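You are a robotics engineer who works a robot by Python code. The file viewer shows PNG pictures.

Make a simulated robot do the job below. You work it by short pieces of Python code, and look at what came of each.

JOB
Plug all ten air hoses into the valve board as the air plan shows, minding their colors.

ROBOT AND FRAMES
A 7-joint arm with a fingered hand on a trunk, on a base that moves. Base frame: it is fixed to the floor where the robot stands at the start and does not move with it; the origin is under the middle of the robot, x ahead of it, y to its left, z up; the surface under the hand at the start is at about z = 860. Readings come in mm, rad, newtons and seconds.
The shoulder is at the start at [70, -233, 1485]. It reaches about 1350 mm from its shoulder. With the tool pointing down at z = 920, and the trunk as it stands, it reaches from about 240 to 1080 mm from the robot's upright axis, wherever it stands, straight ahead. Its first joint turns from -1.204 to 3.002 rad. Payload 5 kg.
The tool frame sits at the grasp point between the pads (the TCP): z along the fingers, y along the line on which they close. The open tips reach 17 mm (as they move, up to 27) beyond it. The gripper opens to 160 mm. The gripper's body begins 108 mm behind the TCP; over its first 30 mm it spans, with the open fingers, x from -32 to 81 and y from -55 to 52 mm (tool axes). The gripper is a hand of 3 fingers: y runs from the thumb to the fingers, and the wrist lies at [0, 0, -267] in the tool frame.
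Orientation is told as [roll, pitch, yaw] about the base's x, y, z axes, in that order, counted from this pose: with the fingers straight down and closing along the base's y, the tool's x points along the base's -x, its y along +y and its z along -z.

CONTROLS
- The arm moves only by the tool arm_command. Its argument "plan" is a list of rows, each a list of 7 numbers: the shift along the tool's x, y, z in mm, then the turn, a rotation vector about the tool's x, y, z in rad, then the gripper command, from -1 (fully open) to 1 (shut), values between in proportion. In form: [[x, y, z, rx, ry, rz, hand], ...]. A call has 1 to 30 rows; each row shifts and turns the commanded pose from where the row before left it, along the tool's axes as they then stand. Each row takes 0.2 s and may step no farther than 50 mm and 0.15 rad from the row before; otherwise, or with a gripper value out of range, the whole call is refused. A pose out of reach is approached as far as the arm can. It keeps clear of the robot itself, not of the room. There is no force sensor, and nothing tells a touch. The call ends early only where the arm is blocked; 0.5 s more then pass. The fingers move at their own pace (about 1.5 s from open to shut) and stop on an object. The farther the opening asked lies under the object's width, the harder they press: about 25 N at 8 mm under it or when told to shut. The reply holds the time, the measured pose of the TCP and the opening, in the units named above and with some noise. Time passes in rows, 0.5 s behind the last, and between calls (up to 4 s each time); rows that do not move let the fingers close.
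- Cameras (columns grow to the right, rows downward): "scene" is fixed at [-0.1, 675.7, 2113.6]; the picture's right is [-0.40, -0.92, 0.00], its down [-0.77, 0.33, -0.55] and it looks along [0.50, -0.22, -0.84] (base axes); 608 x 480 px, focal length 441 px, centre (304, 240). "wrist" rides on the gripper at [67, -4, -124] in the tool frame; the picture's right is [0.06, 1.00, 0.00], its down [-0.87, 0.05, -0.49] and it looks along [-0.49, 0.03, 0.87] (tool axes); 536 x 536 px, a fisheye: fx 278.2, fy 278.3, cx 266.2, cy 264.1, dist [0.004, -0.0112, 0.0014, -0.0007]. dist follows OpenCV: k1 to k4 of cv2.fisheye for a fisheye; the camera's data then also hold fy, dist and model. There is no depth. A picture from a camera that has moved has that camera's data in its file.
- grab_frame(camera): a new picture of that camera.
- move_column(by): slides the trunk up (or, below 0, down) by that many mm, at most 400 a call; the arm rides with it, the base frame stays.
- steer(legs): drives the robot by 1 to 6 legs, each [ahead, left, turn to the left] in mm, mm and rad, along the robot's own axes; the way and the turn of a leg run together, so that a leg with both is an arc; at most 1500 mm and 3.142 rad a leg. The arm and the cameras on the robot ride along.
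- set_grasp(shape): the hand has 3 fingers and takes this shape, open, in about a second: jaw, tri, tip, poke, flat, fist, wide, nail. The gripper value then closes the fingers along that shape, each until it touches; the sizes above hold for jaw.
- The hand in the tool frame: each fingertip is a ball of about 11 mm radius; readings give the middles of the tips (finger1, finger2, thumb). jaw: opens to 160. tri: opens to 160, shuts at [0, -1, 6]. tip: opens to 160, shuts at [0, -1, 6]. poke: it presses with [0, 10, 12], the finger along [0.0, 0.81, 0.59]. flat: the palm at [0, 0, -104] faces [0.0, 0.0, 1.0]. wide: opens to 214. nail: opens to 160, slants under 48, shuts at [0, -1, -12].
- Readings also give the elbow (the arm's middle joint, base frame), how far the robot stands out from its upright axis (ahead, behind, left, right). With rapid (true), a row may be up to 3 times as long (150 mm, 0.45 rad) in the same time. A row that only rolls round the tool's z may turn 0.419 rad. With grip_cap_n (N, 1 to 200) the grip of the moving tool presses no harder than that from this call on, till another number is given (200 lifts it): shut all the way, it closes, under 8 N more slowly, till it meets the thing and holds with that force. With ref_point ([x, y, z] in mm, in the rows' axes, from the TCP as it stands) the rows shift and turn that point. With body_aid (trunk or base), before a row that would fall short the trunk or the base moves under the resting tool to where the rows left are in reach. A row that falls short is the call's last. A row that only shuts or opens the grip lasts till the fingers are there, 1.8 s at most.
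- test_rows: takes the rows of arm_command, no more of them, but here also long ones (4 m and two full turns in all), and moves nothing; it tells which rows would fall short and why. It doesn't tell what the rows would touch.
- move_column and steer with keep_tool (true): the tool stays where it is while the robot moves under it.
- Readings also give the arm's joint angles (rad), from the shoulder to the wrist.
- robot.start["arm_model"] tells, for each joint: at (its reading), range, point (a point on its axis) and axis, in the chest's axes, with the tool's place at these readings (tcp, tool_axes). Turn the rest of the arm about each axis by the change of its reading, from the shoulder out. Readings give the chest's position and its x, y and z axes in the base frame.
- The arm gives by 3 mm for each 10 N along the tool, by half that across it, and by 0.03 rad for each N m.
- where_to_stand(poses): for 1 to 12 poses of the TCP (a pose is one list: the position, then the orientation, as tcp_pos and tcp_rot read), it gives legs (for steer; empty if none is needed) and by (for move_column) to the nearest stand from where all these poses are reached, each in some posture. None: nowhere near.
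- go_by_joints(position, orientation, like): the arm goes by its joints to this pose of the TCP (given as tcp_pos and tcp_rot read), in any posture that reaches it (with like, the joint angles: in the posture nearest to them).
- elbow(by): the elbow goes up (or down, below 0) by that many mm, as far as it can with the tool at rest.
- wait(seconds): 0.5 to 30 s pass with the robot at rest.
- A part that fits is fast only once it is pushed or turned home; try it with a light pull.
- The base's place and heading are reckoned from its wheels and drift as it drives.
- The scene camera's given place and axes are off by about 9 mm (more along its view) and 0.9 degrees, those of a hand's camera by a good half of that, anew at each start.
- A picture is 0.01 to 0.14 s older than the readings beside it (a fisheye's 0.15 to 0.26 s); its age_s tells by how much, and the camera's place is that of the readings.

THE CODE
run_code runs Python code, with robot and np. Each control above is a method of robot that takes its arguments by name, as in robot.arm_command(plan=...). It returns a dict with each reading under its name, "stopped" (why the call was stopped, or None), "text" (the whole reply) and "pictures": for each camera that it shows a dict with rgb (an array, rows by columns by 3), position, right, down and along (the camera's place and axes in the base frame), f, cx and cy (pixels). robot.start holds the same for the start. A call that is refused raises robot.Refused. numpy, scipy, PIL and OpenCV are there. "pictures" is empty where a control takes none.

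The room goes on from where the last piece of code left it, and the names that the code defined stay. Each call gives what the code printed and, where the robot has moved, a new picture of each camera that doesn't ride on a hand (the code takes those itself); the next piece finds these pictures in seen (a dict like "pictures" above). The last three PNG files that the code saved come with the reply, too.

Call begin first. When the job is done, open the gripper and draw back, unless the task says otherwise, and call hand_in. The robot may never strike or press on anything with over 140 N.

Request:
begin()

```text
The code runs in /workdir/runs/start0.
time_s: 0.0
tcp_pos: [486.1, 330.2, 1439.8]
tcp_rot: [0.0, 0.001, 0.0]
width: 160.0
shape: jaw
fingertips: [[14.9, 89.6, 7.1], [-14.3, 90.3, 7.7], [-0.3, -92.5, 5.3]]
joint angles: [2.222, -0.162, -1.524, 1.691, -1.408, 0.625, 1.922]
elbow: [506.9, -108.6, 1820.2]
trunk travel left (down, up): [-875.0, 65.0]
robot x, y, heading: [1.1, 4.0, -0.001]
stands out: [607.0, 280.0, 433.0, 313.0]
chest position: [5.7, 0.8, 1484.5]
chest axes: [[1.0, 0.0, -0.0038], [0.0, 1.0, 0.0002], [0.0038, -0.0002, 1.0]]
at 0 s; pictures: scene
```

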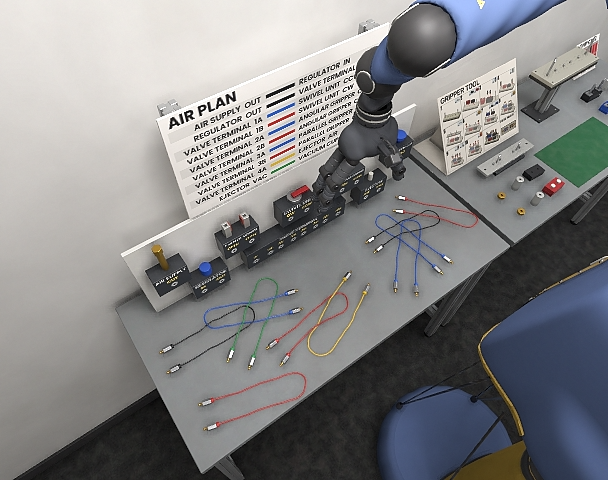

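```python
import os, json
from PIL import Image
print({k:v for k,v in robot.start.items() if k not in('pictures','text')})
r=robot.grab_frame(camera='wrist')
print(r['text'])
p=r['pictures']['wrist']
print({k:v for k,v in p.items() if k!='rgb'})
Image.fromarray(p['rgb']).resize((1072,1072),Image.LANCZOS).save('w.png')
s=robot.start['pictures']['scene']
Image.fromarray(s['rgb']).resize((1824,1440),Image.LANCZOS).save('s.png')
print({k:v for k,v in s.items() if k!='rgb'})
```

```text
{'stopped': None, 'time_s': 0.0, 'tcp_pos': [486.1, 330.2, 1439.8], 'tcp_rot': [0.0, 0.001, 0.0], 'width': 160.0, 'shape': 'jaw', 'fingertips': [[14.9, 89.6, 7.1], [-14.3, 90.3, 7.7], [-0.3, -92.5, 5.3]], 'joint angles': [2.222, -0.162, -1.524, 1.691, -1.408, 0.625, 1.922], 'elbow': [506.9, -108.6, 1820.2], 'trunk travel left (down, up)': [-875.0, 65.0], 'robot x, y, heading': [1.1, 4.0, -0.001], 'stands out': [607.0, 280.0, 433.0, 313.0], 'chest position': [5.7, 0.8, 1484.5], 'chest axes': [[1.0, 0.0, -0.0038], [0.0, 1.0, 0.0002], [0.0038, -0.0002, 1.0]], 'arm_model': {'at': [2.22215, -0.16162, -1.5242, 1.69157, -1.40866, 0.62448, 1.92108], 'range': [[-1.15192, 2.96706], [-0.40143, 2.56563], [-2.56563, 2.56563], [0.03491, 2.51327], [-1.46608, 1.46608], [-2.00713, 2.00713], [-3.00197, 3.00197]], 'point': [[64.3, -145.0, 0.8], [64.3, -232.9, 0.8], [196.1, -205.8, 102.2], [497.9, -105.3, 336.2], [420.8, 312.2, 302.0], [473.1, 331.0, 225.9], [473.5, 331.0, 170.9]], 'axis': [[0.0, -1.0, 0.0002], [0.6093, -0.0002, -0.7929], [0.7826, 0.1611, 0.6013], [-0.6027, -0.0459, 0.7966], [0.7581, 0.2787, 0.5896], [-0.3431, 0.9393, -0.0028], [0.0067, -0.0006, -1.0]], 'slides': [False, False, False, False, False, False, False], 'tcp': [474.9, 330.9, -40.9], 'tool_axes': [[-1.0, 0.0, -0.0067], [0.0, 1.0, -0.0006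], [0.0067, -0.0006, -1.0]]}}
taken
{'position': array([ 419.1,  327.2, 1564.7]), 'right': array([-0.0625,  0.9981, -0.001 ]), 'down': array([0.87 , 0.055, 0.49 ]), 'along': array([ 0.4891,  0.0297, -0.8717]), 'f': 278.2, 'cx': 266.2, 'cy': 264.1, 'fy': 278.3, 'dist': array([ 0.004 , -0.0112,  0.0014, -0.0007]), 'model': 'fisheye', 'age_s': 0.183}
{'position': array([-1.0000e-01,  6.7570e+02,  2.1136e+03]), 'right': array([-0.3981, -0.9174,  0.    ]), 'down': array([-0.7685,  0.3335, -0.546 ]), 'along': array([ 0.5009, -0.2174, -0.8378]), 'f': 440.9, 'cx': 304.0, 'cy': 240.0, 'age_s': 0.126}
at 0 s; pictures: w.png, s.png
```

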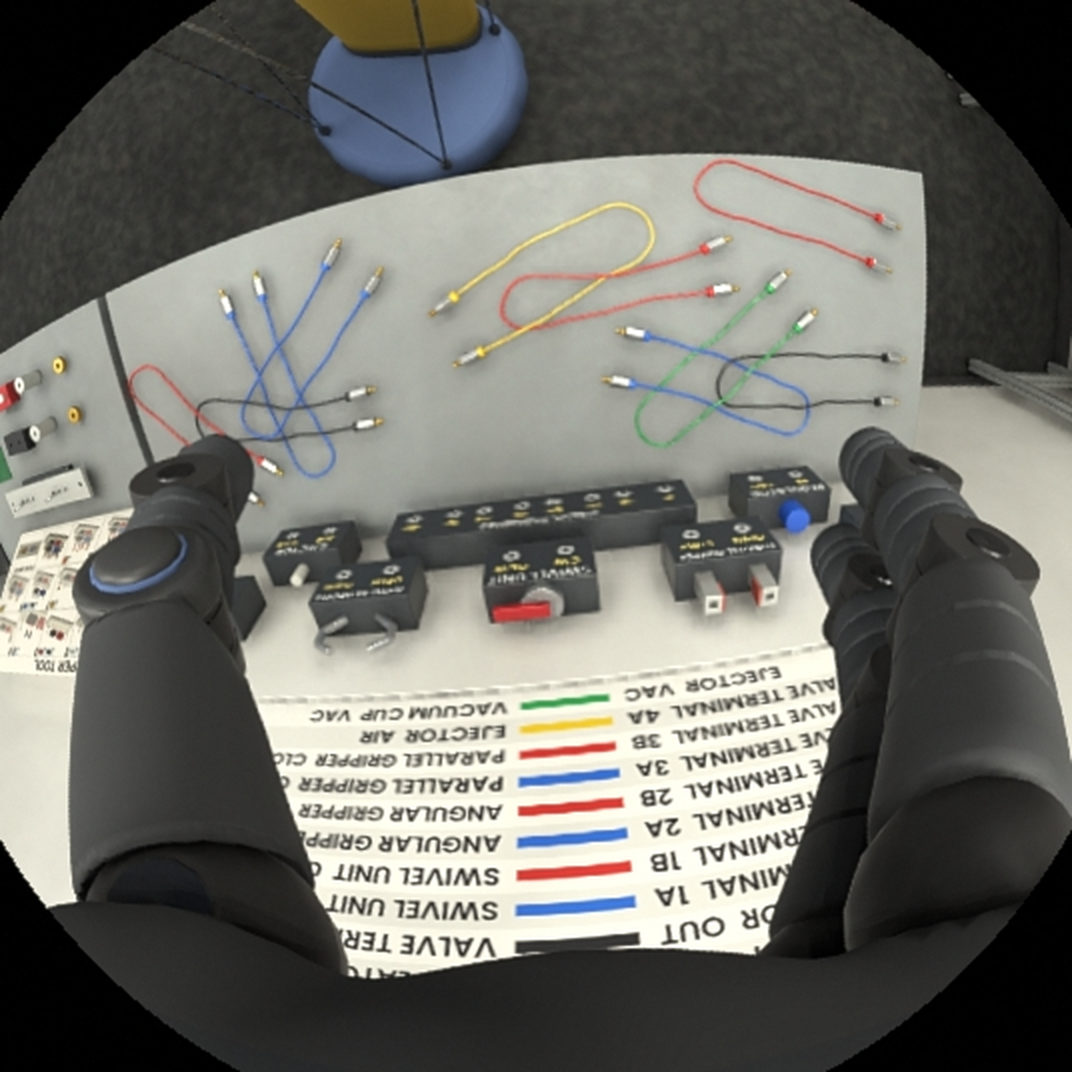

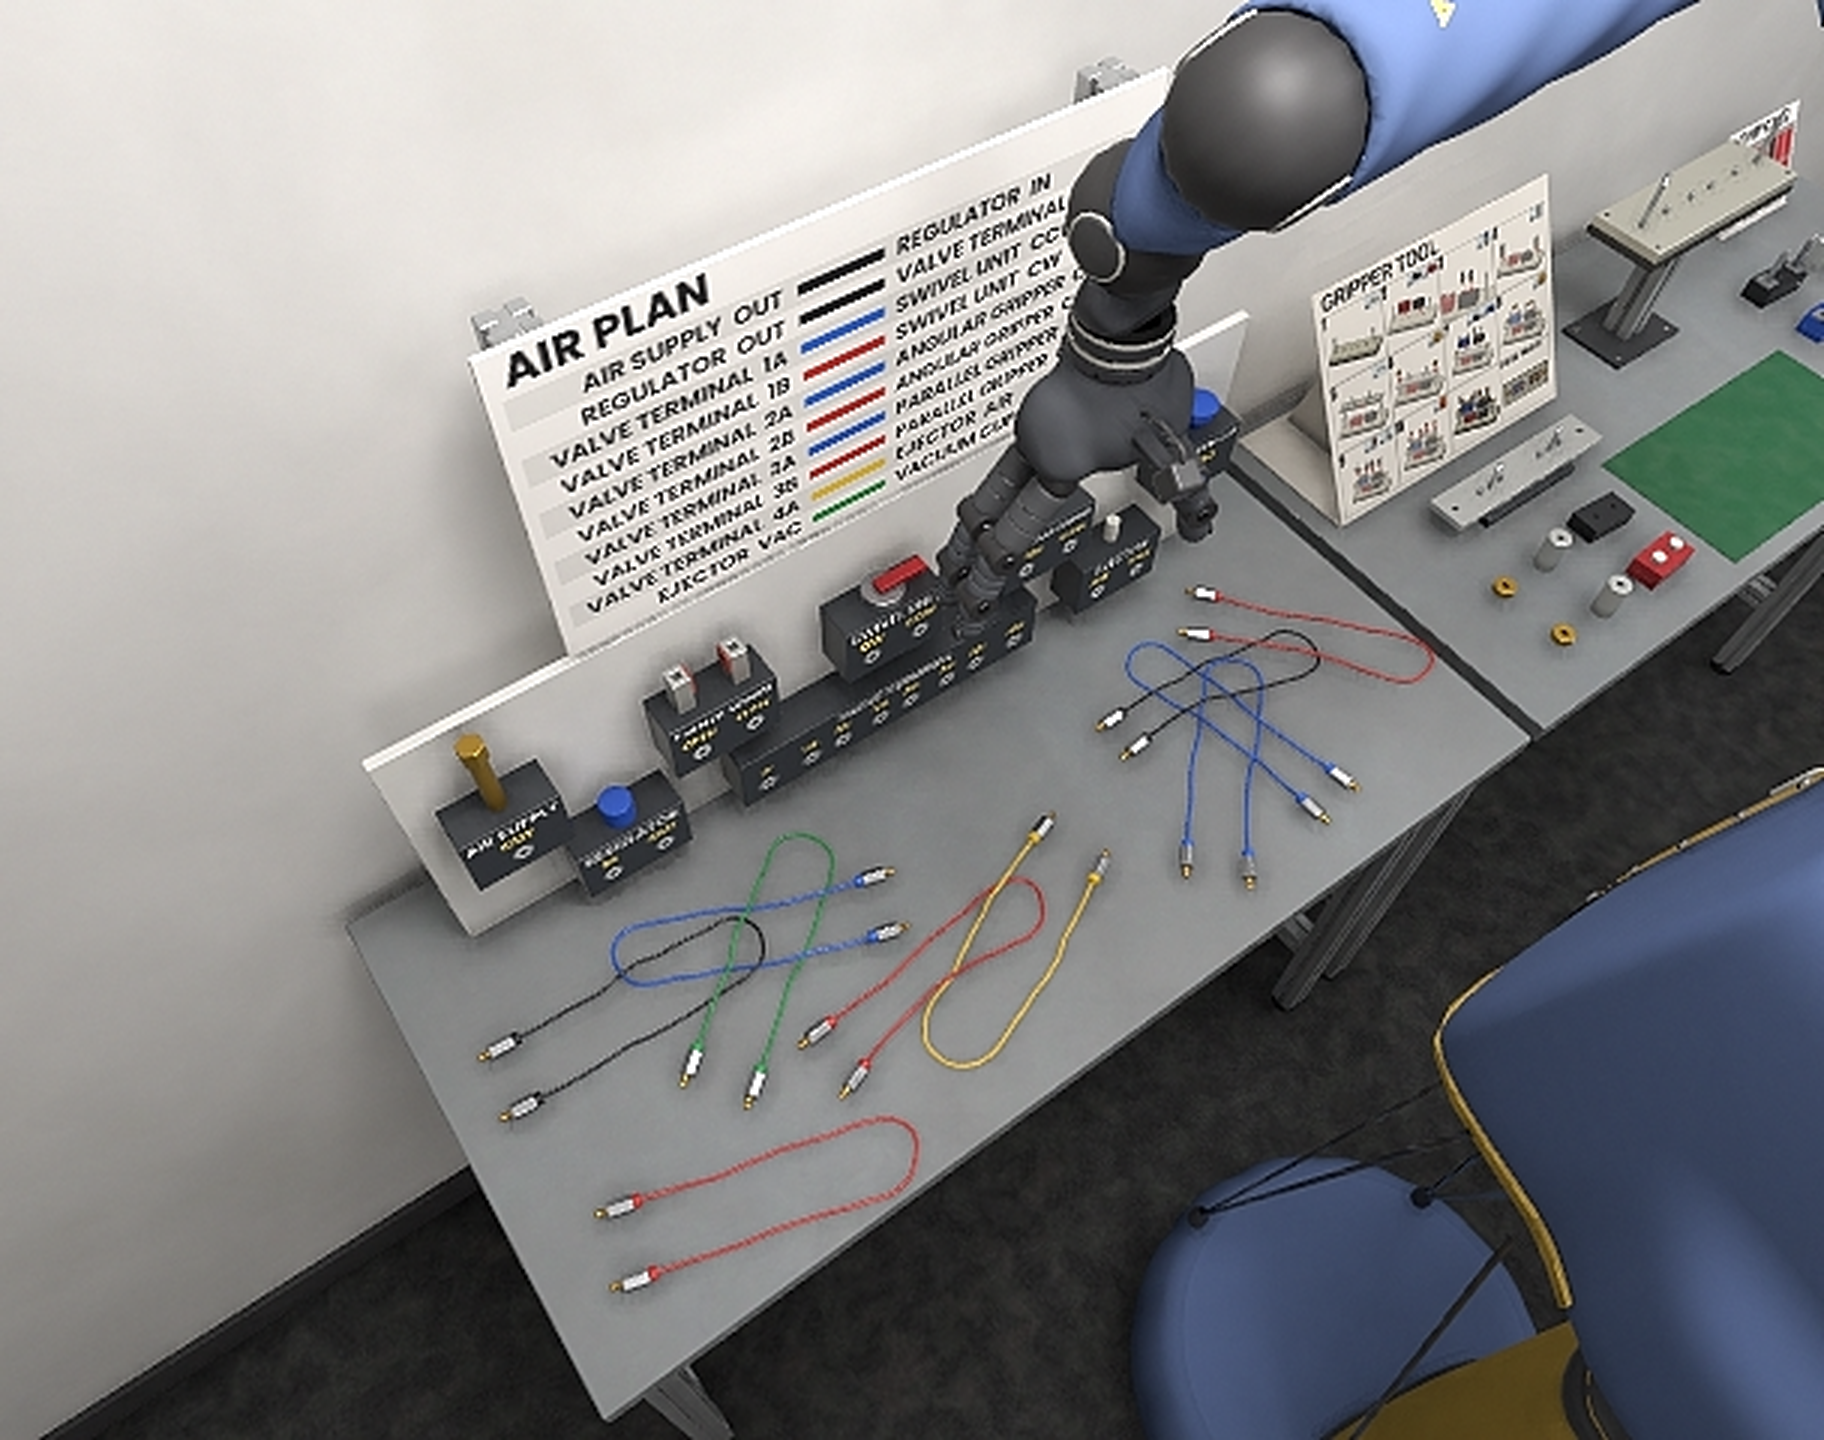

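```python
import cv2, time, pickle
from scipy.spatial.transform import Rotation as Rot
from scipy.optimize import least_squares
np.set_printoptions(precision=3,suppress=True,linewidth=160)
R0=np.diag([-1.,1.,-1.])
def rpy2R(rpy): return Rot.from_euler('xyz',rpy).as_matrix()@R0
def R2rpy(R): return Rot.from_matrix(R@R0.T).as_euler('xyz')
def ray(p,u,v):
    if p.get('model')=='fisheye':
        x=(u-p['cx'])/p['f']; y=(v-p['cy'])/p['fy']; td=np.hypot(x,y); k=p['dist']; t=td
        for _ in range(10):
            t=td/(1+k[0]*t**2+k[1]*t**4+k[2]*t**6+k[3]*t**8)
        s=np.sin(t)/max(td,1e-9); d=np.array([x*s,y*s,np.cos(t)])
    else:
        d=np.array([(u-p['cx'])/p['f'],(v-p['cy'])/p['f'],1.]); d/=np.linalg.norm(d)
    return np.array(p['position'],float), d[0]*p['right']+d[1]*p['down']+d[2]*p['along']
def proj(p,X):
    X=np.asarray(X,float); D=X-p['position']
    x=D@p['right'];y=D@p['down'];z=D@p['along']
    if p.get('model')=='fisheye':
        rr=np.hypot(x,y); t=np.arctan2(rr,z); k=p['dist']
        td=t*(1+k[0]*t**2+k[1]*t**4+k[2]*t**6+k[3]*t**8)
        s=td/np.maximum(rr,1e-9)
        return np.stack([p['cx']+p['f']*x*s,p['cy']+p['fy']*y*s],-1)
    return np.stack([p['cx']+p['f']*x/z,p['cy']+p['f']*y/z],-1)
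def hit(p,u,v,val=860,ax=2):
    o,d=ray(p,u,v); return o+d*(val-o[ax])/d[ax]
def tri(obs):
    A=np.zeros((3,3));b=np.zeros(3)
    rs=[ray(*o) for o in obs]
    for o,d in rs:
        M=np.eye(3)-np.outer(d,d);A+=M;b+=M@o
    X=np.linalg.solve(A,b)
    return X,[round(float(np.linalg.norm(np.cross(X-o,d))),1) for o,d in rs]
S=s;W0=p
for n,(u,v) in dict(c1=(347,925),c2=(607,1420),c3=(1530,740),c4=(1230,465),boardL=(472,935),red1=(620,1208),red2=(635,1279),blk=(500,1047),blue=(1340,776)).items():
    print(n,hit(S,u/3,v/3))
for n,a,b in [('swCW',(873,655),(566,549)),('swCCW',(921,630),(511,555)),('regOUT',(666,843),(762,472)),('P',(768,781),(668,489)),('red1',(620,1208),(877,264)),('yel',(1043,826),(466,357)),('pgO',(702,750),(742,527))]:
    print(n,tri([(S,a[0]/3,a[1]/3),(W0,b[0]/2,b[1]/2)]))
```

```text
c1 [749.873 983.06  860.   ]
c2 [206.83  865.547 860.   ]
c3 [ 449.265 -274.055  860.   ]
c4 [ 946.849 -183.812  860.   ]
boardL [687.769 867.802 860.   ]
red1 [368.115 806.179 860.   ]
red2 [304.324 811.397 860.   ]
blk [560.36  870.037 860.   ]
blue [494.321 -52.555 860.   ]
swCW (array([767.057, 388.824, 987.127]), [2.2, 2.2])
swCCW (array([794.227, 322.092, 963.164]), [2.9, 2.9])
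regOUT (array([680.217, 654.187, 911.145]), [0.9, 0.9])
P (array([724.121, 531.063, 887.971]), [1.5, 1.5])
red1 (array([368.681, 805.924, 852.075]), [2.0, 2.0])
yel (array([587.602, 251.131, 803.857]), [9.0, 9.0])
pgO (array([ 707.921,  593.116, 1015.662]), [1.8, 1.8])
at 0 s; pictures: none, as the robot has not moved
```

```python
ST=dict(last=robot.start,g=-1.0)
def upd(r):
    if 'tcp_pos' in r: ST['last']=r
    return r
def cur():
    r=ST['last']; return np.array(r['tcp_pos'],float), rpy2R(r['tcp_rot'])
def rows_between(p0,Ra,p1,Rb,g,step=45,rstep=0.13,nmin=1):
    rv=Rot.from_matrix(Ra.T@Rb).as_rotvec()
    n=max(nmin,int(np.ceil(np.linalg.norm(p1-p0)/step)),int(np.ceil(np.linalg.norm(rv)/rstep)))
    rows=[];R=Ra.copy();dR=Rot.from_rotvec(rv/n).as_matrix()
    for i in range(n):
        rows.append([*map(float,R.T@(p1-p0)/n),*map(float,rv/n),float(g)]);R=R@dR
    return rows
def send(rows,**kw):
    for i in range(0,len(rows),30):
        r=upd(robot.arm_command(plan=rows[i:i+30],**kw))
        if r['stopped']: print('STOPPED',r['stopped']); break
    return r
def goto(p,R=None,g=None,step=45,rstep=0.13,**kw):
    p0,Ra=cur()
    if R is None:R=Ra
    if g is not None: ST['g']=g
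    return send(rows_between(p0,Ra,np.array(p,float),R,ST['g'],step,rstep),**kw)
def TR(yaw,tilt,roll=0):
    # tool: yaw = heading of the plug/forward direction, tilt = lean of fingers forward (deg)
    return Rot.from_euler('z',yaw,degrees=True).as_matrix()@Rot.from_euler('x',roll,degrees=True).as_matrix()@Rot.from_euler('y',-tilt,degrees=True).as_matrix()@R0
def snap(name=None,cam='wrist',sc=2,rot=True):
    p=robot.grab_frame(camera=cam)['pictures'][cam]
    p['tcp']=cur()
    if name:
        im=Image.fromarray(p['rgb']); im=im.resize((im.width*sc,im.height*sc),Image.LANCZOS)
        if rot and cam=='wrist': im=im.rotate(180)
        im.save(name)
    return p
print(TR(12,40))
r=goto([400,300,1330],TR(12,50))
print(r['text'])
P1=snap('w.png')
```

```text
[[-0.749 -0.208  0.629]
 [-0.159  0.978  0.134]
 [-0.643  0.    -0.766]]
time_s: 2.3
tcp_pos: [429.5, 310.2, 1371.4]
tcp_rot: [0.027, -0.562, 0.119]
width: 160.1
shape: jaw
fingertips: [[15.5, 90.2, 5.7], [-15.1, 89.1, 6.1], [-0.3, -92.5, 5.3]]
joint angles: [2.421, -0.272, -1.56, 2.126, -1.302, 0.134, 2.328]
elbow: [421.0, -46.2, 1886.5]
out of reach, approached as far as the arm can: row 5 (row 5: the arm would meet the robot's body; short by 10.0 mm and 0.07 rad)
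joints allow a turn about the tool's z of: [0.698, 0.0]
trunk travel left (down, up): [-875.0, 65.0]
robot x, y, heading: [1.1, 4.0, -0.001]
stands out: [525.0, 280.0, 416.0, 318.0]
chest position: [5.3, 0.2, 1484.3]
chest axes: [[1.0, 0.0, -0.003], [0.0, 1.0, 0.0001], [0.003, -0.0001, 1.0]]
at 2 s; pictures: scene, w.png
```

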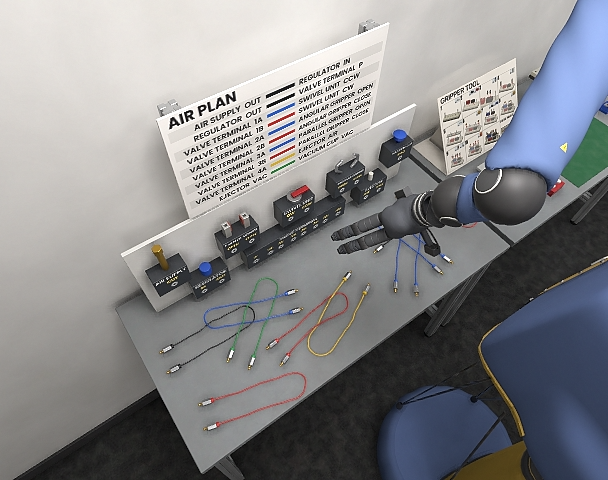

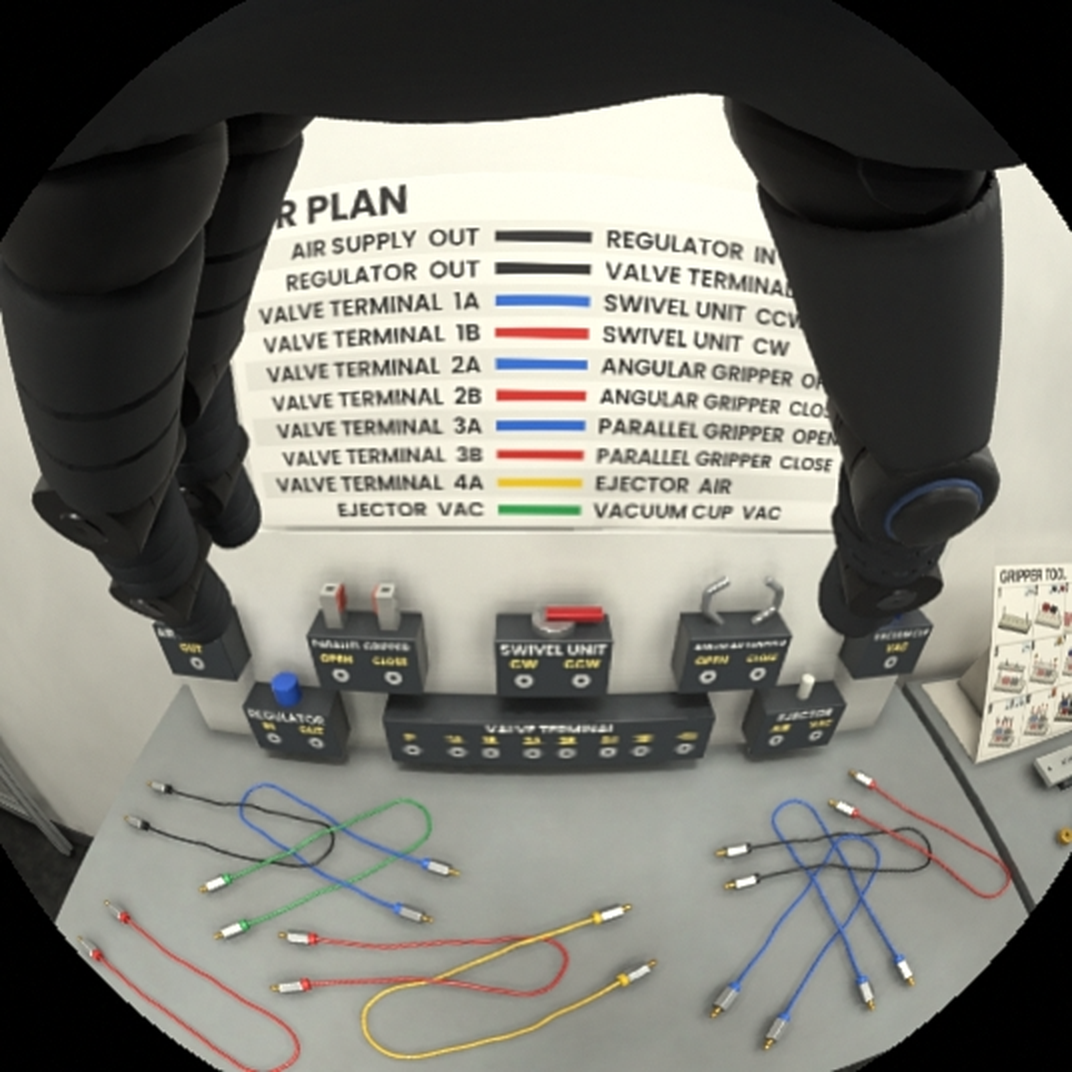

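```python
ims=[]
for sh in ['tip','tri','nail']:
    r=upd(robot.set_grasp(shape=sh)); print(sh,r['width'],r['fingertips'])
    row=[]
    for g in [0.5,0.8,1.0]:
        r=send([[0,0,0,0,0,0,g]]); print(g,r['width'],r['fingertips'])
        row.append(np.rot90(snap()['rgb'],2))
    ims.append(np.hstack(row))
Image.fromarray(np.vstack(ims)).save('w.png')
print(r['text'])
```

```text
tip 160.1 [[15.5, 90.2, 5.7], [-15.1, 89.1, 6.1], [-0.3, -92.5, 5.3]]
0.5 40.5 [[14.3, 30.2, 6.8], [-14.8, 30.3, 6.7], [0.3, -32.4, 4.9]]
0.8 14.4 [[15.4, 13.7, 5.5], [-15.0, 13.6, 4.8], [0.4, -14.9, 2.9]]
1.0 0.0 [[14.7, 3.8, 4.3], [-14.5, 4.5, 3.4], [0.3, -6.2, 2.4]]
tri 159.0 [[14.6, 84.6, 8.9], [-14.8, 85.8, 8.8], [0.3, -85.4, 6.9]]
0.5 41.0 [[15.4, 28.8, 6.8], [-15.1, 29.3, 5.7], [-0.3, -32.6, 4.9]]
0.8 17.2 [[15.2, 18.0, 5.5], [-14.9, 18.2, 5.8], [-0.1, -19.1, 3.9]]
1.0 0.0 [[15.4, 5.8, 5.2], [-15.6, 6.0, 4.1], [-0.4, -6.0, 3.4]]
nail 159.8 [[15.2, 83.6, 9.8], [-15.5, 84.1, 9.5], [-0.2, -87.5, 7.0]]
0.5 40.0 [[14.5, 29.9, -12.3], [-15.2, 29.6, -12.5], [-0.3, -32.4, -13.2]]
0.8 15.1 [[15.0, 17.8, -13.1], [-14.7, 16.6, -12.6], [0.4, -19.1, -13.9]]
1.0 0.2 [[14.4, 4.0, -13.7], [-14.7, 3.5, -14.5], [0.2, -6.6, -15.8]]
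time_s: 21.6
tcp_pos: [429.3, 310.8, 1371.2]
tcp_rot: [0.027, -0.562, 0.119]
width: 0.2
shape: nail
fingertips: [[14.4, 4.0, -13.7], [-14.7, 3.5, -14.5], [0.2, -6.6, -15.8]]
joint angles: [2.419, -0.271, -1.562, 2.124, -1.302, 0.133, 2.325]
elbow: [420.0, -47.7, 1884.6]
joints allow a turn about the tool's z of: [0.698, 0.0]
trunk travel left (down, up): [-875.0, 65.0]
robot x, y, heading: [1.1, 4.0, -0.001]
stands out: [525.0, 280.0, 381.0, 318.0]
chest position: [5.2, 0.2, 1484.3]
chest axes: [[1.0, 0.0, -0.0029], [0.0, 1.0, 0.0001], [0.0029, -0.0001, 1.0]]
at 22 s; pictures: scene, w.png
```

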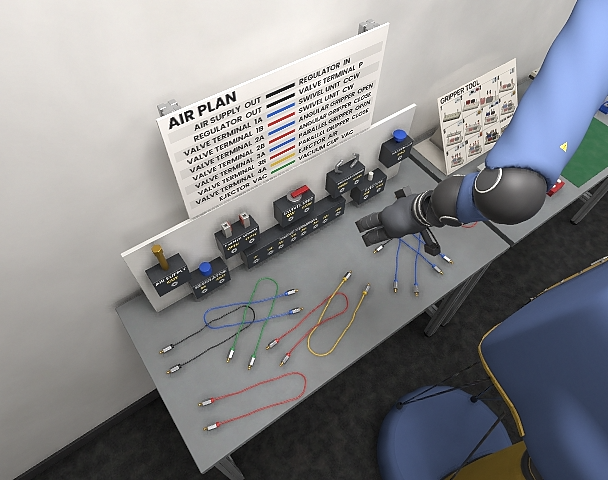

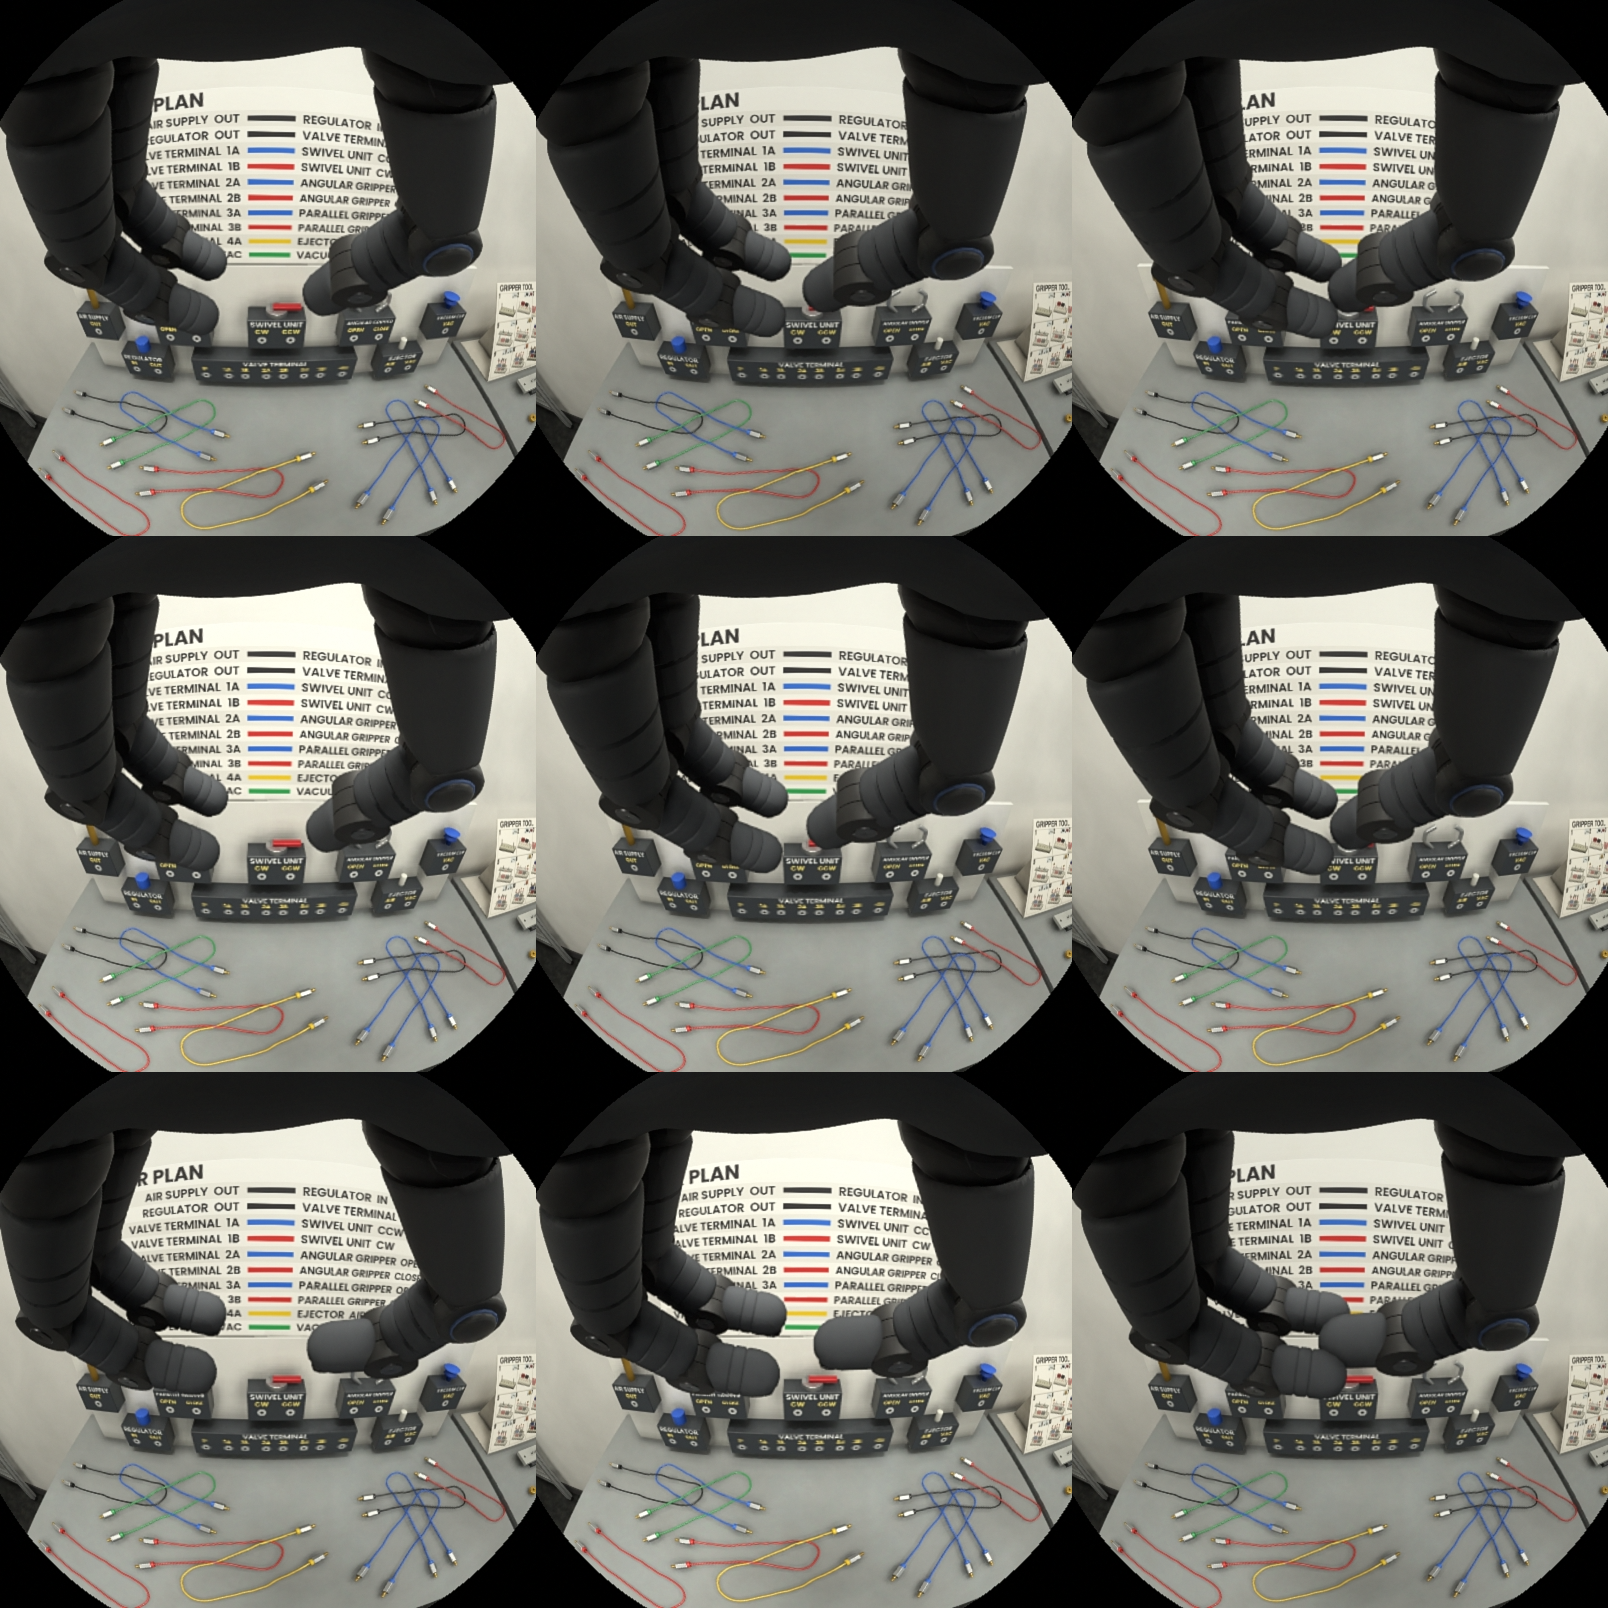

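```python
AM=robot.start['arm_model']
Q0=np.array(AM['at']);PT=np.array(AM['point']);AX=np.array(AM['axis']);AX/=np.linalg.norm(AX,axis=1)[:,None];RG=np.array(AM['range'])
TCP0=np.array(AM['tcp']);TA0=np.array(AM['tool_axes']).T
def rodr(a,t):
    K=np.array([[0,-a[2],a[1]],[a[2],0,-a[0]],[-a[1],a[0],0]]);return np.eye(3)+np.sin(t)*K+(1-np.cos(t))*K@K
def fk(q,full=False):
    R=np.eye(3);t=np.zeros(3);pts=[];axs=[]
    for i in range(7):
        pts.append(R@PT[i]+t);axs.append(R@AX[i])
        Ri=rodr(AX[i],q[i]-Q0[i]);t=t+R@(PT[i]-Ri@PT[i]);R=R@Ri
    if full:return R@TCP0+t,R@TA0,np.array(pts),np.array(axs)
    return R@TCP0+t,R@TA0
r=ST['last'];Cp=np.array(r['chest position']);CA=np.array(r['chest axes']).T
pp,RR=fk(r['joint angles']);print(Cp+CA@pp,R2rpy(CA@RR))
print(fk(np.zeros(7),True))
def ik(p,R,q,it=100,qpref=None):
    q=np.array(q,float)
    for _ in range(it):
        pp,RR,pts,axs=fk(q,True)
        e=np.r_[(p-pp)/300,Rot.from_matrix(R@RR.T).as_rotvec()]
        J=np.vstack([np.cross(axs,pp-pts).T/300,axs.T])
        mid=RG.mean(1);hw=(RG[:,1]-RG[:,0])/2
        s=(q-mid)/hw
        Jp=J.T@np.linalg.inv(J@J.T+1e-4*np.eye(6))
        dq=Jp@e+(np.eye(7)-Jp@J)@(-0.3*s**5 if qpref is None else 0.3*(qpref-q))
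        m=np.abs(dq).max()
        if m>0.3:dq*=0.3/m
        q=np.clip(q+dq,RG[:,0],RG[:,1])
        if m<1e-3:break
    pp,RR=fk(q)
    return q,np.linalg.norm(p-pp)+300*np.linalg.norm(Rot.from_matrix(R@RR.T).as_rotvec())
rng=np.random.default_rng(0)
for pos in ([750,-200,-350],[750,200,-350],[750,-600,-350],[500,-200,-350]):
  for tilt in (0,30):
    sols=[]
    for k in range(12):
        q,e=ik(np.array(pos,float),TR(0,tilt),rng.uniform(RG[:,0],RG[:,1]))
        if e<2 and all(np.abs(q-s).max()>0.3 for s in sols): sols.append(q);print(pos,tilt,q,fk(q,True)[2][3].round())
```

```text
[ 425.273  311.444 1372.229] [ 0.025 -0.564  0.121]
(array([   69.445,  -233.088, -1346.034]), array([[ 0.   ,  1.   ,  0.004],
       [ 1.   , -0.   , -0.   ],
       [-0.   ,  0.004, -1.   ]]), array([[   64.3  ,  -145.   ,     0.8  ],
       [   64.286,  -232.9  ,     0.828],
       [   65.034,  -232.967,  -167.656],
       [  104.235,  -232.948,  -560.598],
       [   68.107,  -233.094,  -984.997],
       [   68.446,  -233.043, -1079.23 ],
       [   68.614,  -233.072, -1134.231]]), array([[ 0.   , -1.   ,  0.   ],
       [-1.   , -0.   , -0.004],
       [ 0.004, -0.   , -1.   ],
       [-0.   , -1.   ,  0.   ],
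       [-1.   ,  0.   , -0.004],
       [-0.   , -1.   ,  0.   ],
       [ 0.004, -0.   , -1.   ]]))
[750, -200, -350] 0 [ 1.898  0.63  -2.046  1.827 -1.238  0.188  1.165] [ 518. -537.  138.]
[750, -200, -350] 30 [-1.034  2.535  0.746  2.167 -0.843 -0.408  1.397] [ 487. -532.  222.]
[750, -200, -350] 30 [ 0.35   0.139 -0.202  2.182  0.242 -1.999 -1.568] [ 292. -303. -509.]
[750, -200, -350] 30 [ 1.771  0.784 -1.908  2.149 -1.203 -0.492  1.312] [ 481. -604.   74.]
[750, 200, -350] 0 [ 1.857 -0.027 -1.983  1.473 -1.18   0.329  1.504] [ 606. -183.  147.]
[750, 200, -350] 30 [ 1.869 -0.034 -1.983  1.775 -1.216 -0.298  1.801] [ 604. -180.  153.]
[750, 200, -350] 30 [ 0.684 -0.036 -0.918  1.844  0.271 -1.987 -0.906] [ 438. -183. -417.]
[750, -600, -350] 0 [ 1.901  1.089 -2.055  1.54  -1.389  0.158  0.429] [ 344. -715.   79.]
[750, -600, -350] 0 [-0.841  2.31   0.303  1.618 -0.873  0.438  0.636] [ 376. -640.  233.]
[750, -600, -350] 0 [ 1.918 -0.063  2.068  1.589  1.091  0.342  1.62 ] [ 599. -231.  178.]
[750, -600, -350] 30 [ 1.95  -0.041  2.09   1.888  1.108 -0.292  1.327] [ 593. -243.  194.]
[750, -600, -350] 30 [ 1.225  1.414 -1.26   1.89  -1.079 -0.279  0.385] [ 184. -782.  -30.]
[750, -600, -350] 30 [ 0.623 -0.025  0.825  1.938 -0.224 -1.999 -2.188] [ 415. -247. -439.]
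[750, -600, -350] 30 [-0.604  1.999  0.178  1.925 -0.582 -0.116  0.586] [ 230. -741.  177.]
[500, -200, -350] 0 [ 1.947  0.78  -2.026  2.431 -1.251  0.04   1.596] [ 463. -604.  142.]
[500, -200, -350] 0 [-0.929  2.512  0.748  2.434 -0.934  0.054  1.606] [ 456. -543.  261.]
at 22 s; pictures: none, as the robot has not moved
```

```python
for dz in (-600,):
  for pos in ([780,-233,dz],[780,200,dz],[780,-660,dz],[780,200,dz+120],[780,-660,dz+120],[780,-233,dz+120],[480,-233,dz],[480,250,dz],[480,-660,dz]):
    for tilt in (10,):
        sols=[]
        for q0 in ([0.35,0.3,-0.2,1.8,0.2,-1.7,-1.5],[1.2,0.6,-1.5,1.8,-1,-0.5,0.5]):
            q,e=ik(np.array(pos,float),TR(0,tilt),q0)
            print(pos,tilt,q,round(e,1),fk(q,True)[2][3].round())
```

```text
[780, -233, -600] 10 [ 0.269  0.037 -0.06   1.751  0.155 -1.851 -1.664] 0.0 [ 252. -251. -529.]
[780, -233, -600] 10 [ 1.336  0.715 -1.755  1.677 -1.145 -0.347  0.914] 0.0 [ 499. -573. -108.]
[780, 200, -600] 10 [ 0.476 -0.177 -0.68   1.421  0.29  -1.776 -1.158] 0.0 [ 344. -111. -472.]
[780, 200, -600] 10 [ 1.392 -0.013 -1.857  1.293 -1.206 -0.261  1.308] 0.0 [ 615. -190. -107.]
[780, -660, -600] 10 [ 0.505  0.156  0.755  1.409 -0.567 -1.791 -1.774] 0.0 [ 357. -346. -467.]
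[780, -660, -600] 10 [ 1.171  1.123 -1.512  1.333 -1.067 -0.125  0.171] 0.0 [ 321. -723. -104.]
[780, 200, -480] 10 [ 0.575 -0.177 -0.697  1.537  0.331 -1.979 -1.17 ] 0.0 [ 389. -110. -442.]
[780, 200, -480] 10 [ 1.621 -0.013 -1.932  1.432 -1.199 -0.071  1.454] 0.0 [ 625. -190.   18.]
[780, -660, -480] 10 [ 0.568  0.174  0.685  1.547 -0.31  -1.98  -1.979] 0.0 [ 386. -354. -445.]
[780, -660, -480] 10 [ 1.43   1.183 -1.648  1.443 -1.193 -0.069  0.252] 0.0 [ 309. -739.  -36.]
[780, -233, -480] 10 [ 0.371  0.056 -0.071  1.867  0.146 -2.007 -1.64 ] 34.1 [ 305. -262. -507.]
[780, -233, -480] 10 [ 1.591  0.731 -1.881  1.799 -1.193 -0.2    1.048] 0.0 [ 507. -581.   -0.]
[480, -233, -600] 10 [-0.226  0.241 -0.221  2.321  0.41  -1.903 -1.662] 0.0 [ -20. -359. -541.]
[480, -233, -600] 10 [ 1.26   0.895 -1.891  2.303 -1.216 -0.683  1.332] 0.0 [ 422. -649. -125.]
[480, 250, -600] 10 [ 0.272 -0.025 -1.098  1.886  0.209 -1.961 -0.667] 0.0 [ 233. -186. -534.]
[480, 250, -600] 10 [ 1.446 -0.184 -2.018  1.814 -1.259 -0.374  2.005] 0.0 [604. -97. -81.]
[480, -660, -600] 10 [ 0.312 -0.085  1.156  1.97  -0.421 -1.981 -2.333] 0.0 [ 254. -219. -529.]
[480, -660, -600] 10 [ 0.476  1.595 -1.094  1.951 -0.813 -0.243  0.265] 0.0 [  89. -795.   -9.]
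at 22 s; pictures: none, as the robot has not moved
```

```python
r=upd(robot.set_grasp(shape='jaw')); ST['g']=-1
r=upd(robot.steer(legs=[[-85,400,0],[0,0,0.209]]))
print(r['text'])
P2=snap('w.png')
```

```text
time_s: 28.9
tcp_pos: [269.5, 796.0, 1371.3]
tcp_rot: [0.027, -0.558, 0.333]
width: 158.7
shape: jaw
fingertips: [[15.4, 90.5, 6.3], [-15.2, 90.5, 5.7], [-0.6, -92.0, 3.4]]
joint angles: [2.419, -0.271, -1.562, 2.126, -1.302, 0.133, 2.327]
elbow: [332.6, 447.4, 1886.2]
trunk travel left (down, up): [-876.0, 64.0]
robot x, y, heading: [-84.2, 403.0, 0.209]
stands out: [525.0, 280.0, 415.0, 319.0]
chest position: [-81.5, 403.8, 1484.3]
chest axes: [[0.9773, 0.212, -0.0029], [-0.212, 0.9773, 0.0008], [0.003, -0.0002, 1.0]]
at 29 s; pictures: scene, w.png
```

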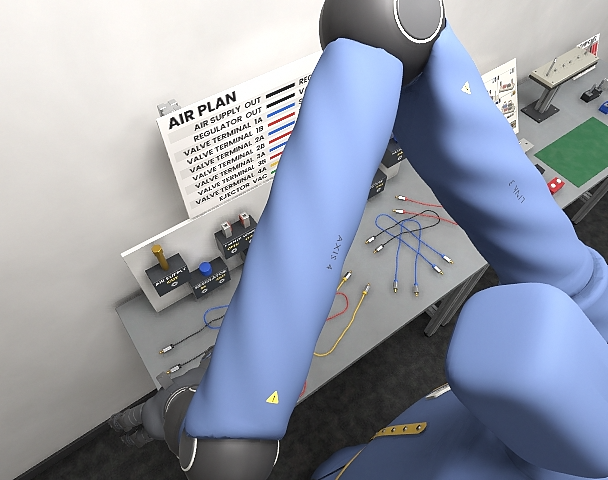

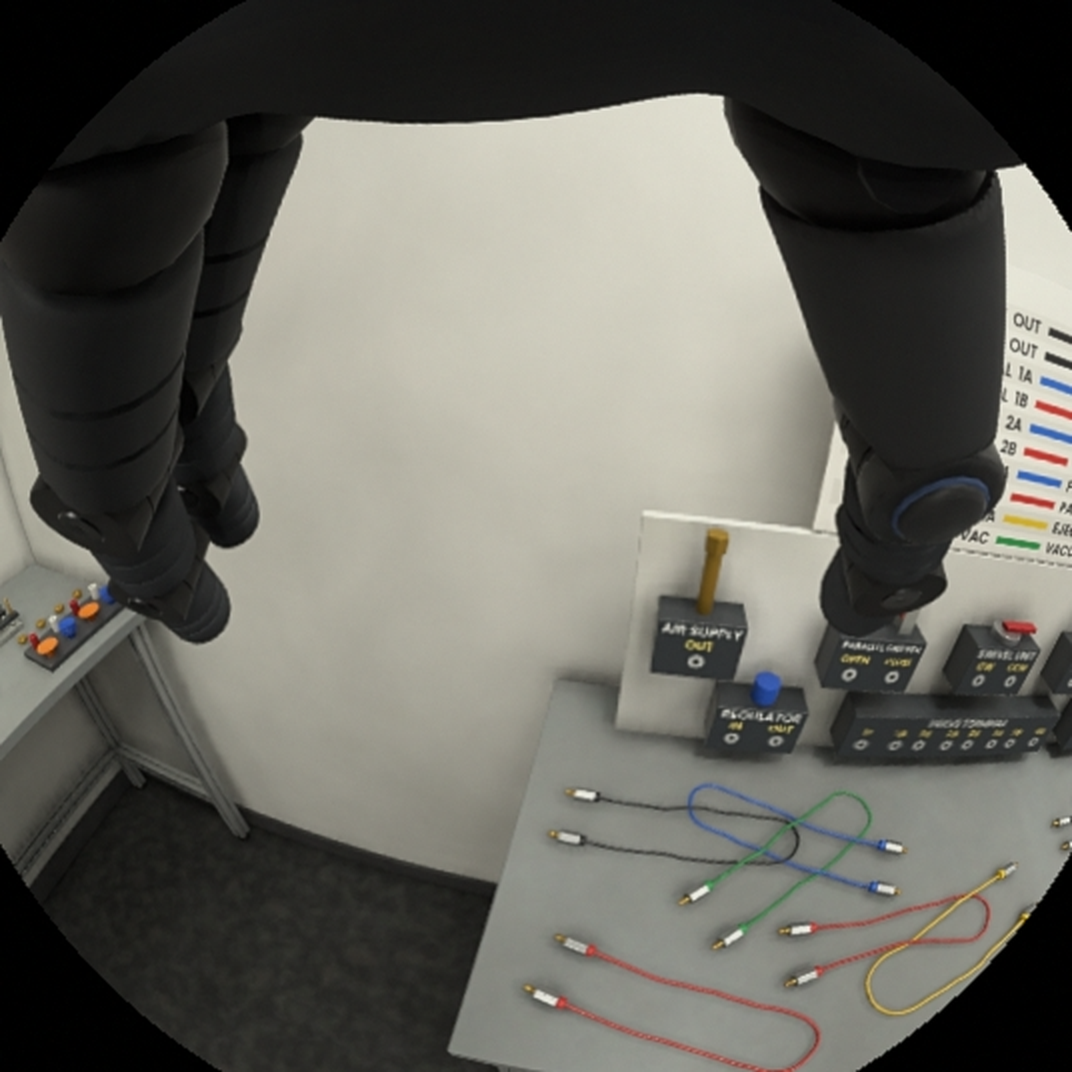

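```python
YAW0=12.0
RW=Rot.from_euler('z',YAW0,degrees=True).as_matrix()
def cur():
    r=ST['last']; return RW.T@np.array(r['tcp_pos'],float), RW.T@rpy2R(r['tcp_rot'])
def toW(p):
    p=dict(p)
    for k in('position','right','down','along'): p[k]=RW.T@np.array(p[k],float)
    return p
PICS=[]
def snap(name=None,cam='wrist',sc=2,rot=True):
    r=robot.grab_frame(camera=cam); p=toW(r['pictures'][cam])
    p['tcp']=cur(); p['id']=len(PICS); PICS.append(p)
    if name:
        im=Image.fromarray(p['rgb']); im=im.resize((im.width*sc,im.height*sc),Image.LANCZOS)
        if rot and cam=='wrist': im=im.rotate(180)
        im.save(name)
    return p
def yt(R):
    e=Rot.from_matrix(R@R0.T).as_euler('yxz',degrees=True); return np.array([e[2],-e[0],e[1]])
def info():
    r=ST['last'];p,R=cur()
    print('t',r['time_s'],'tcp',p.round(1),'yaw,tilt,roll',yt(R).round(2),'w',r['width'],'q',r['joint angles'],'elb',(RW.T@r['elbow']).round(),'col',r['trunk travel left (down, up)'])
    for l in r['text'].split('\n'):
        if 'out of reach' in l or 'block' in l or 'short' in l: print('   !!',l)
info()
r=goto([580,480,1200],TR(0,20));info()
r=goto([600,430,1080],TR(0,25));info()
A=snap('w.png')
```

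```text
t 28.9 tcp [ 429.1  722.6 1371.3] yaw,tilt,roll [ 7.9  31.98  1.31] w 158.7 q [2.419, -0.271, -1.562, 2.126, -1.302, 0.133, 2.327] elb [ 418.  368. 1886.] col [-876.0, 64.0]
t 31.6 tcp [ 579.9  481.2 1200.7] yaw,tilt,roll [ 0.09 20.28  0.  ] w 158.7 q [2.14, 0.127, -1.993, 2.281, -1.138, -0.089, 2.091] elb [ 552.  145. 1777.] col [-876.0, 64.0]
t 32.8 tcp [ 601.2  429.9 1080.9] yaw,tilt,roll [-0.01 24.92  0.16] w 158.7 q [1.965, 0.131, -2.183, 2.29, -1.11, -0.426, 2.075] elb [ 598.  139. 1679.] col [-876.0, 64.0]
at 33 s; pictures: scene, w.png
```

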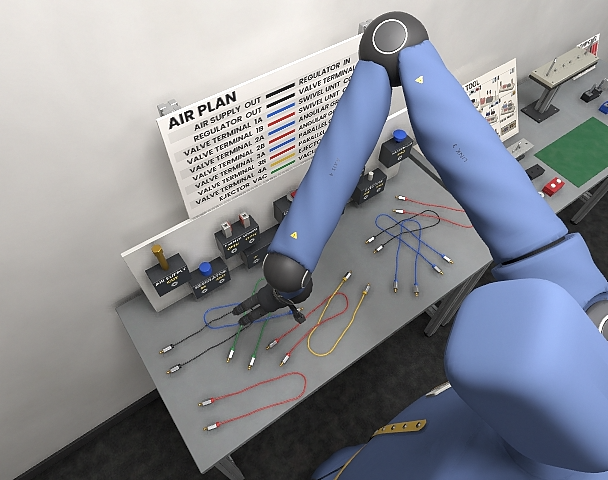

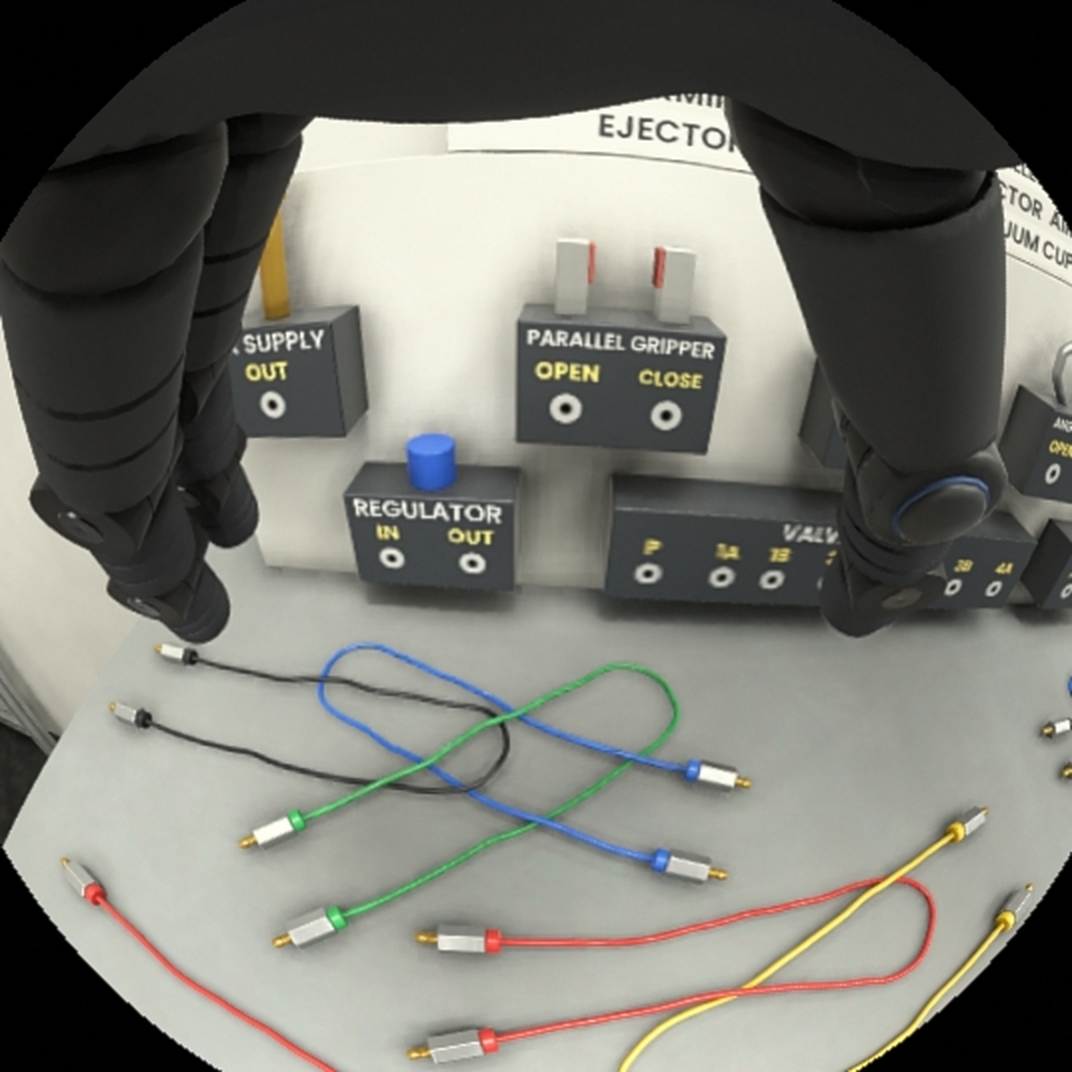

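```python
SUR=[A]
for (x,y,z,yaw,tilt) in [(660,560,1030,0,30),(670,420,990,10,35),(670,300,1000,-10,30),(670,190,990,0,40),(660,80,1020,15,25),(670,-40,1000,-5,35),(660,-170,1030,0,30)]:
    r=goto([x,y,z],TR(yaw,tilt));info()
    SUR.append(snap())
def mosaic(ps,n=3,name='w.png'):
    ims=[np.rot90(p['rgb'],2) if p.get('model')=='fisheye' else p['rgb'] for p in ps]
    while len(ims)%n: ims.append(np.zeros_like(ims[0]))
    Image.fromarray(np.vstack([np.hstack(ims[i:i+n]) for i in range(0,len(ims),n)])).save(name)
mosaic(SUR)
```

```text
t 34.2 tcp [ 659.2  561.5 1028. ] yaw,tilt,roll [ 0.   30.08 -0.25] w 158.7 q [1.857, -0.105, -2.183, 1.991, -1.124, -0.45, 2.068] elb [ 611.  273. 1623.] col [-876.0, 64.0]
t 35.6 tcp [669.8 420.9 990.5] yaw,tilt,roll [ 9.77 35.12  0.23] w 158.7 q [1.791, 0.204, -2.309, 2.169, -0.932, -0.792, 1.681] elb [ 618.   94. 1583.] col [-876.0, 64.0]
t 36.9 tcp [671.5 297.  999.6] yaw,tilt,roll [-9.62 29.62 -0.05] w 158.7 q [1.765, 0.394, -2.229, 2.197, -1.173, -0.668, 1.939] elb [ 596.   -8. 1566.] col [-876.0, 64.0]
t 37.9 tcp [668.5 192.1 990. ] yaw,tilt,roll [-0.32 39.76 -0.35] w 158.7 q [1.735, 0.709, -2.377, 2.285, -0.764, -1.019, 1.307] elb [ 513. -166. 1539.] col [-876.0, 64.0]
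t 39.6 tcp [ 659.3   78.4 1021.3] yaw,tilt,roll [15.2  25.84  0.21] w 158.7 q [1.946, 1.059, -2.433, 2.238, -0.688, -0.476, 0.681] elb [ 357. -296. 1574.] col [-881.0, 59.0]
t 40.7 tcp [671.1 -38.5 999.4] yaw,tilt,roll [-5.08 34.72  0.24] w 158.7 q [1.735, 1.286, -2.272, 2.189, -0.614, -0.71, 0.681] elb [ 264. -349. 1503.] col [-881.0, 59.0]
t 42.5 tcp [ 658.5 -171.2 1032.1] yaw,tilt,roll [-0.02 29.8  -0.5 ] w 158.7 q [1.573, 1.529, -1.913, 2.07, -0.787, -0.405, 0.379] elb [ 132. -380. 1481.] col [-880.0, 60.0]
at 43 s; pictures: scene, w.png
```

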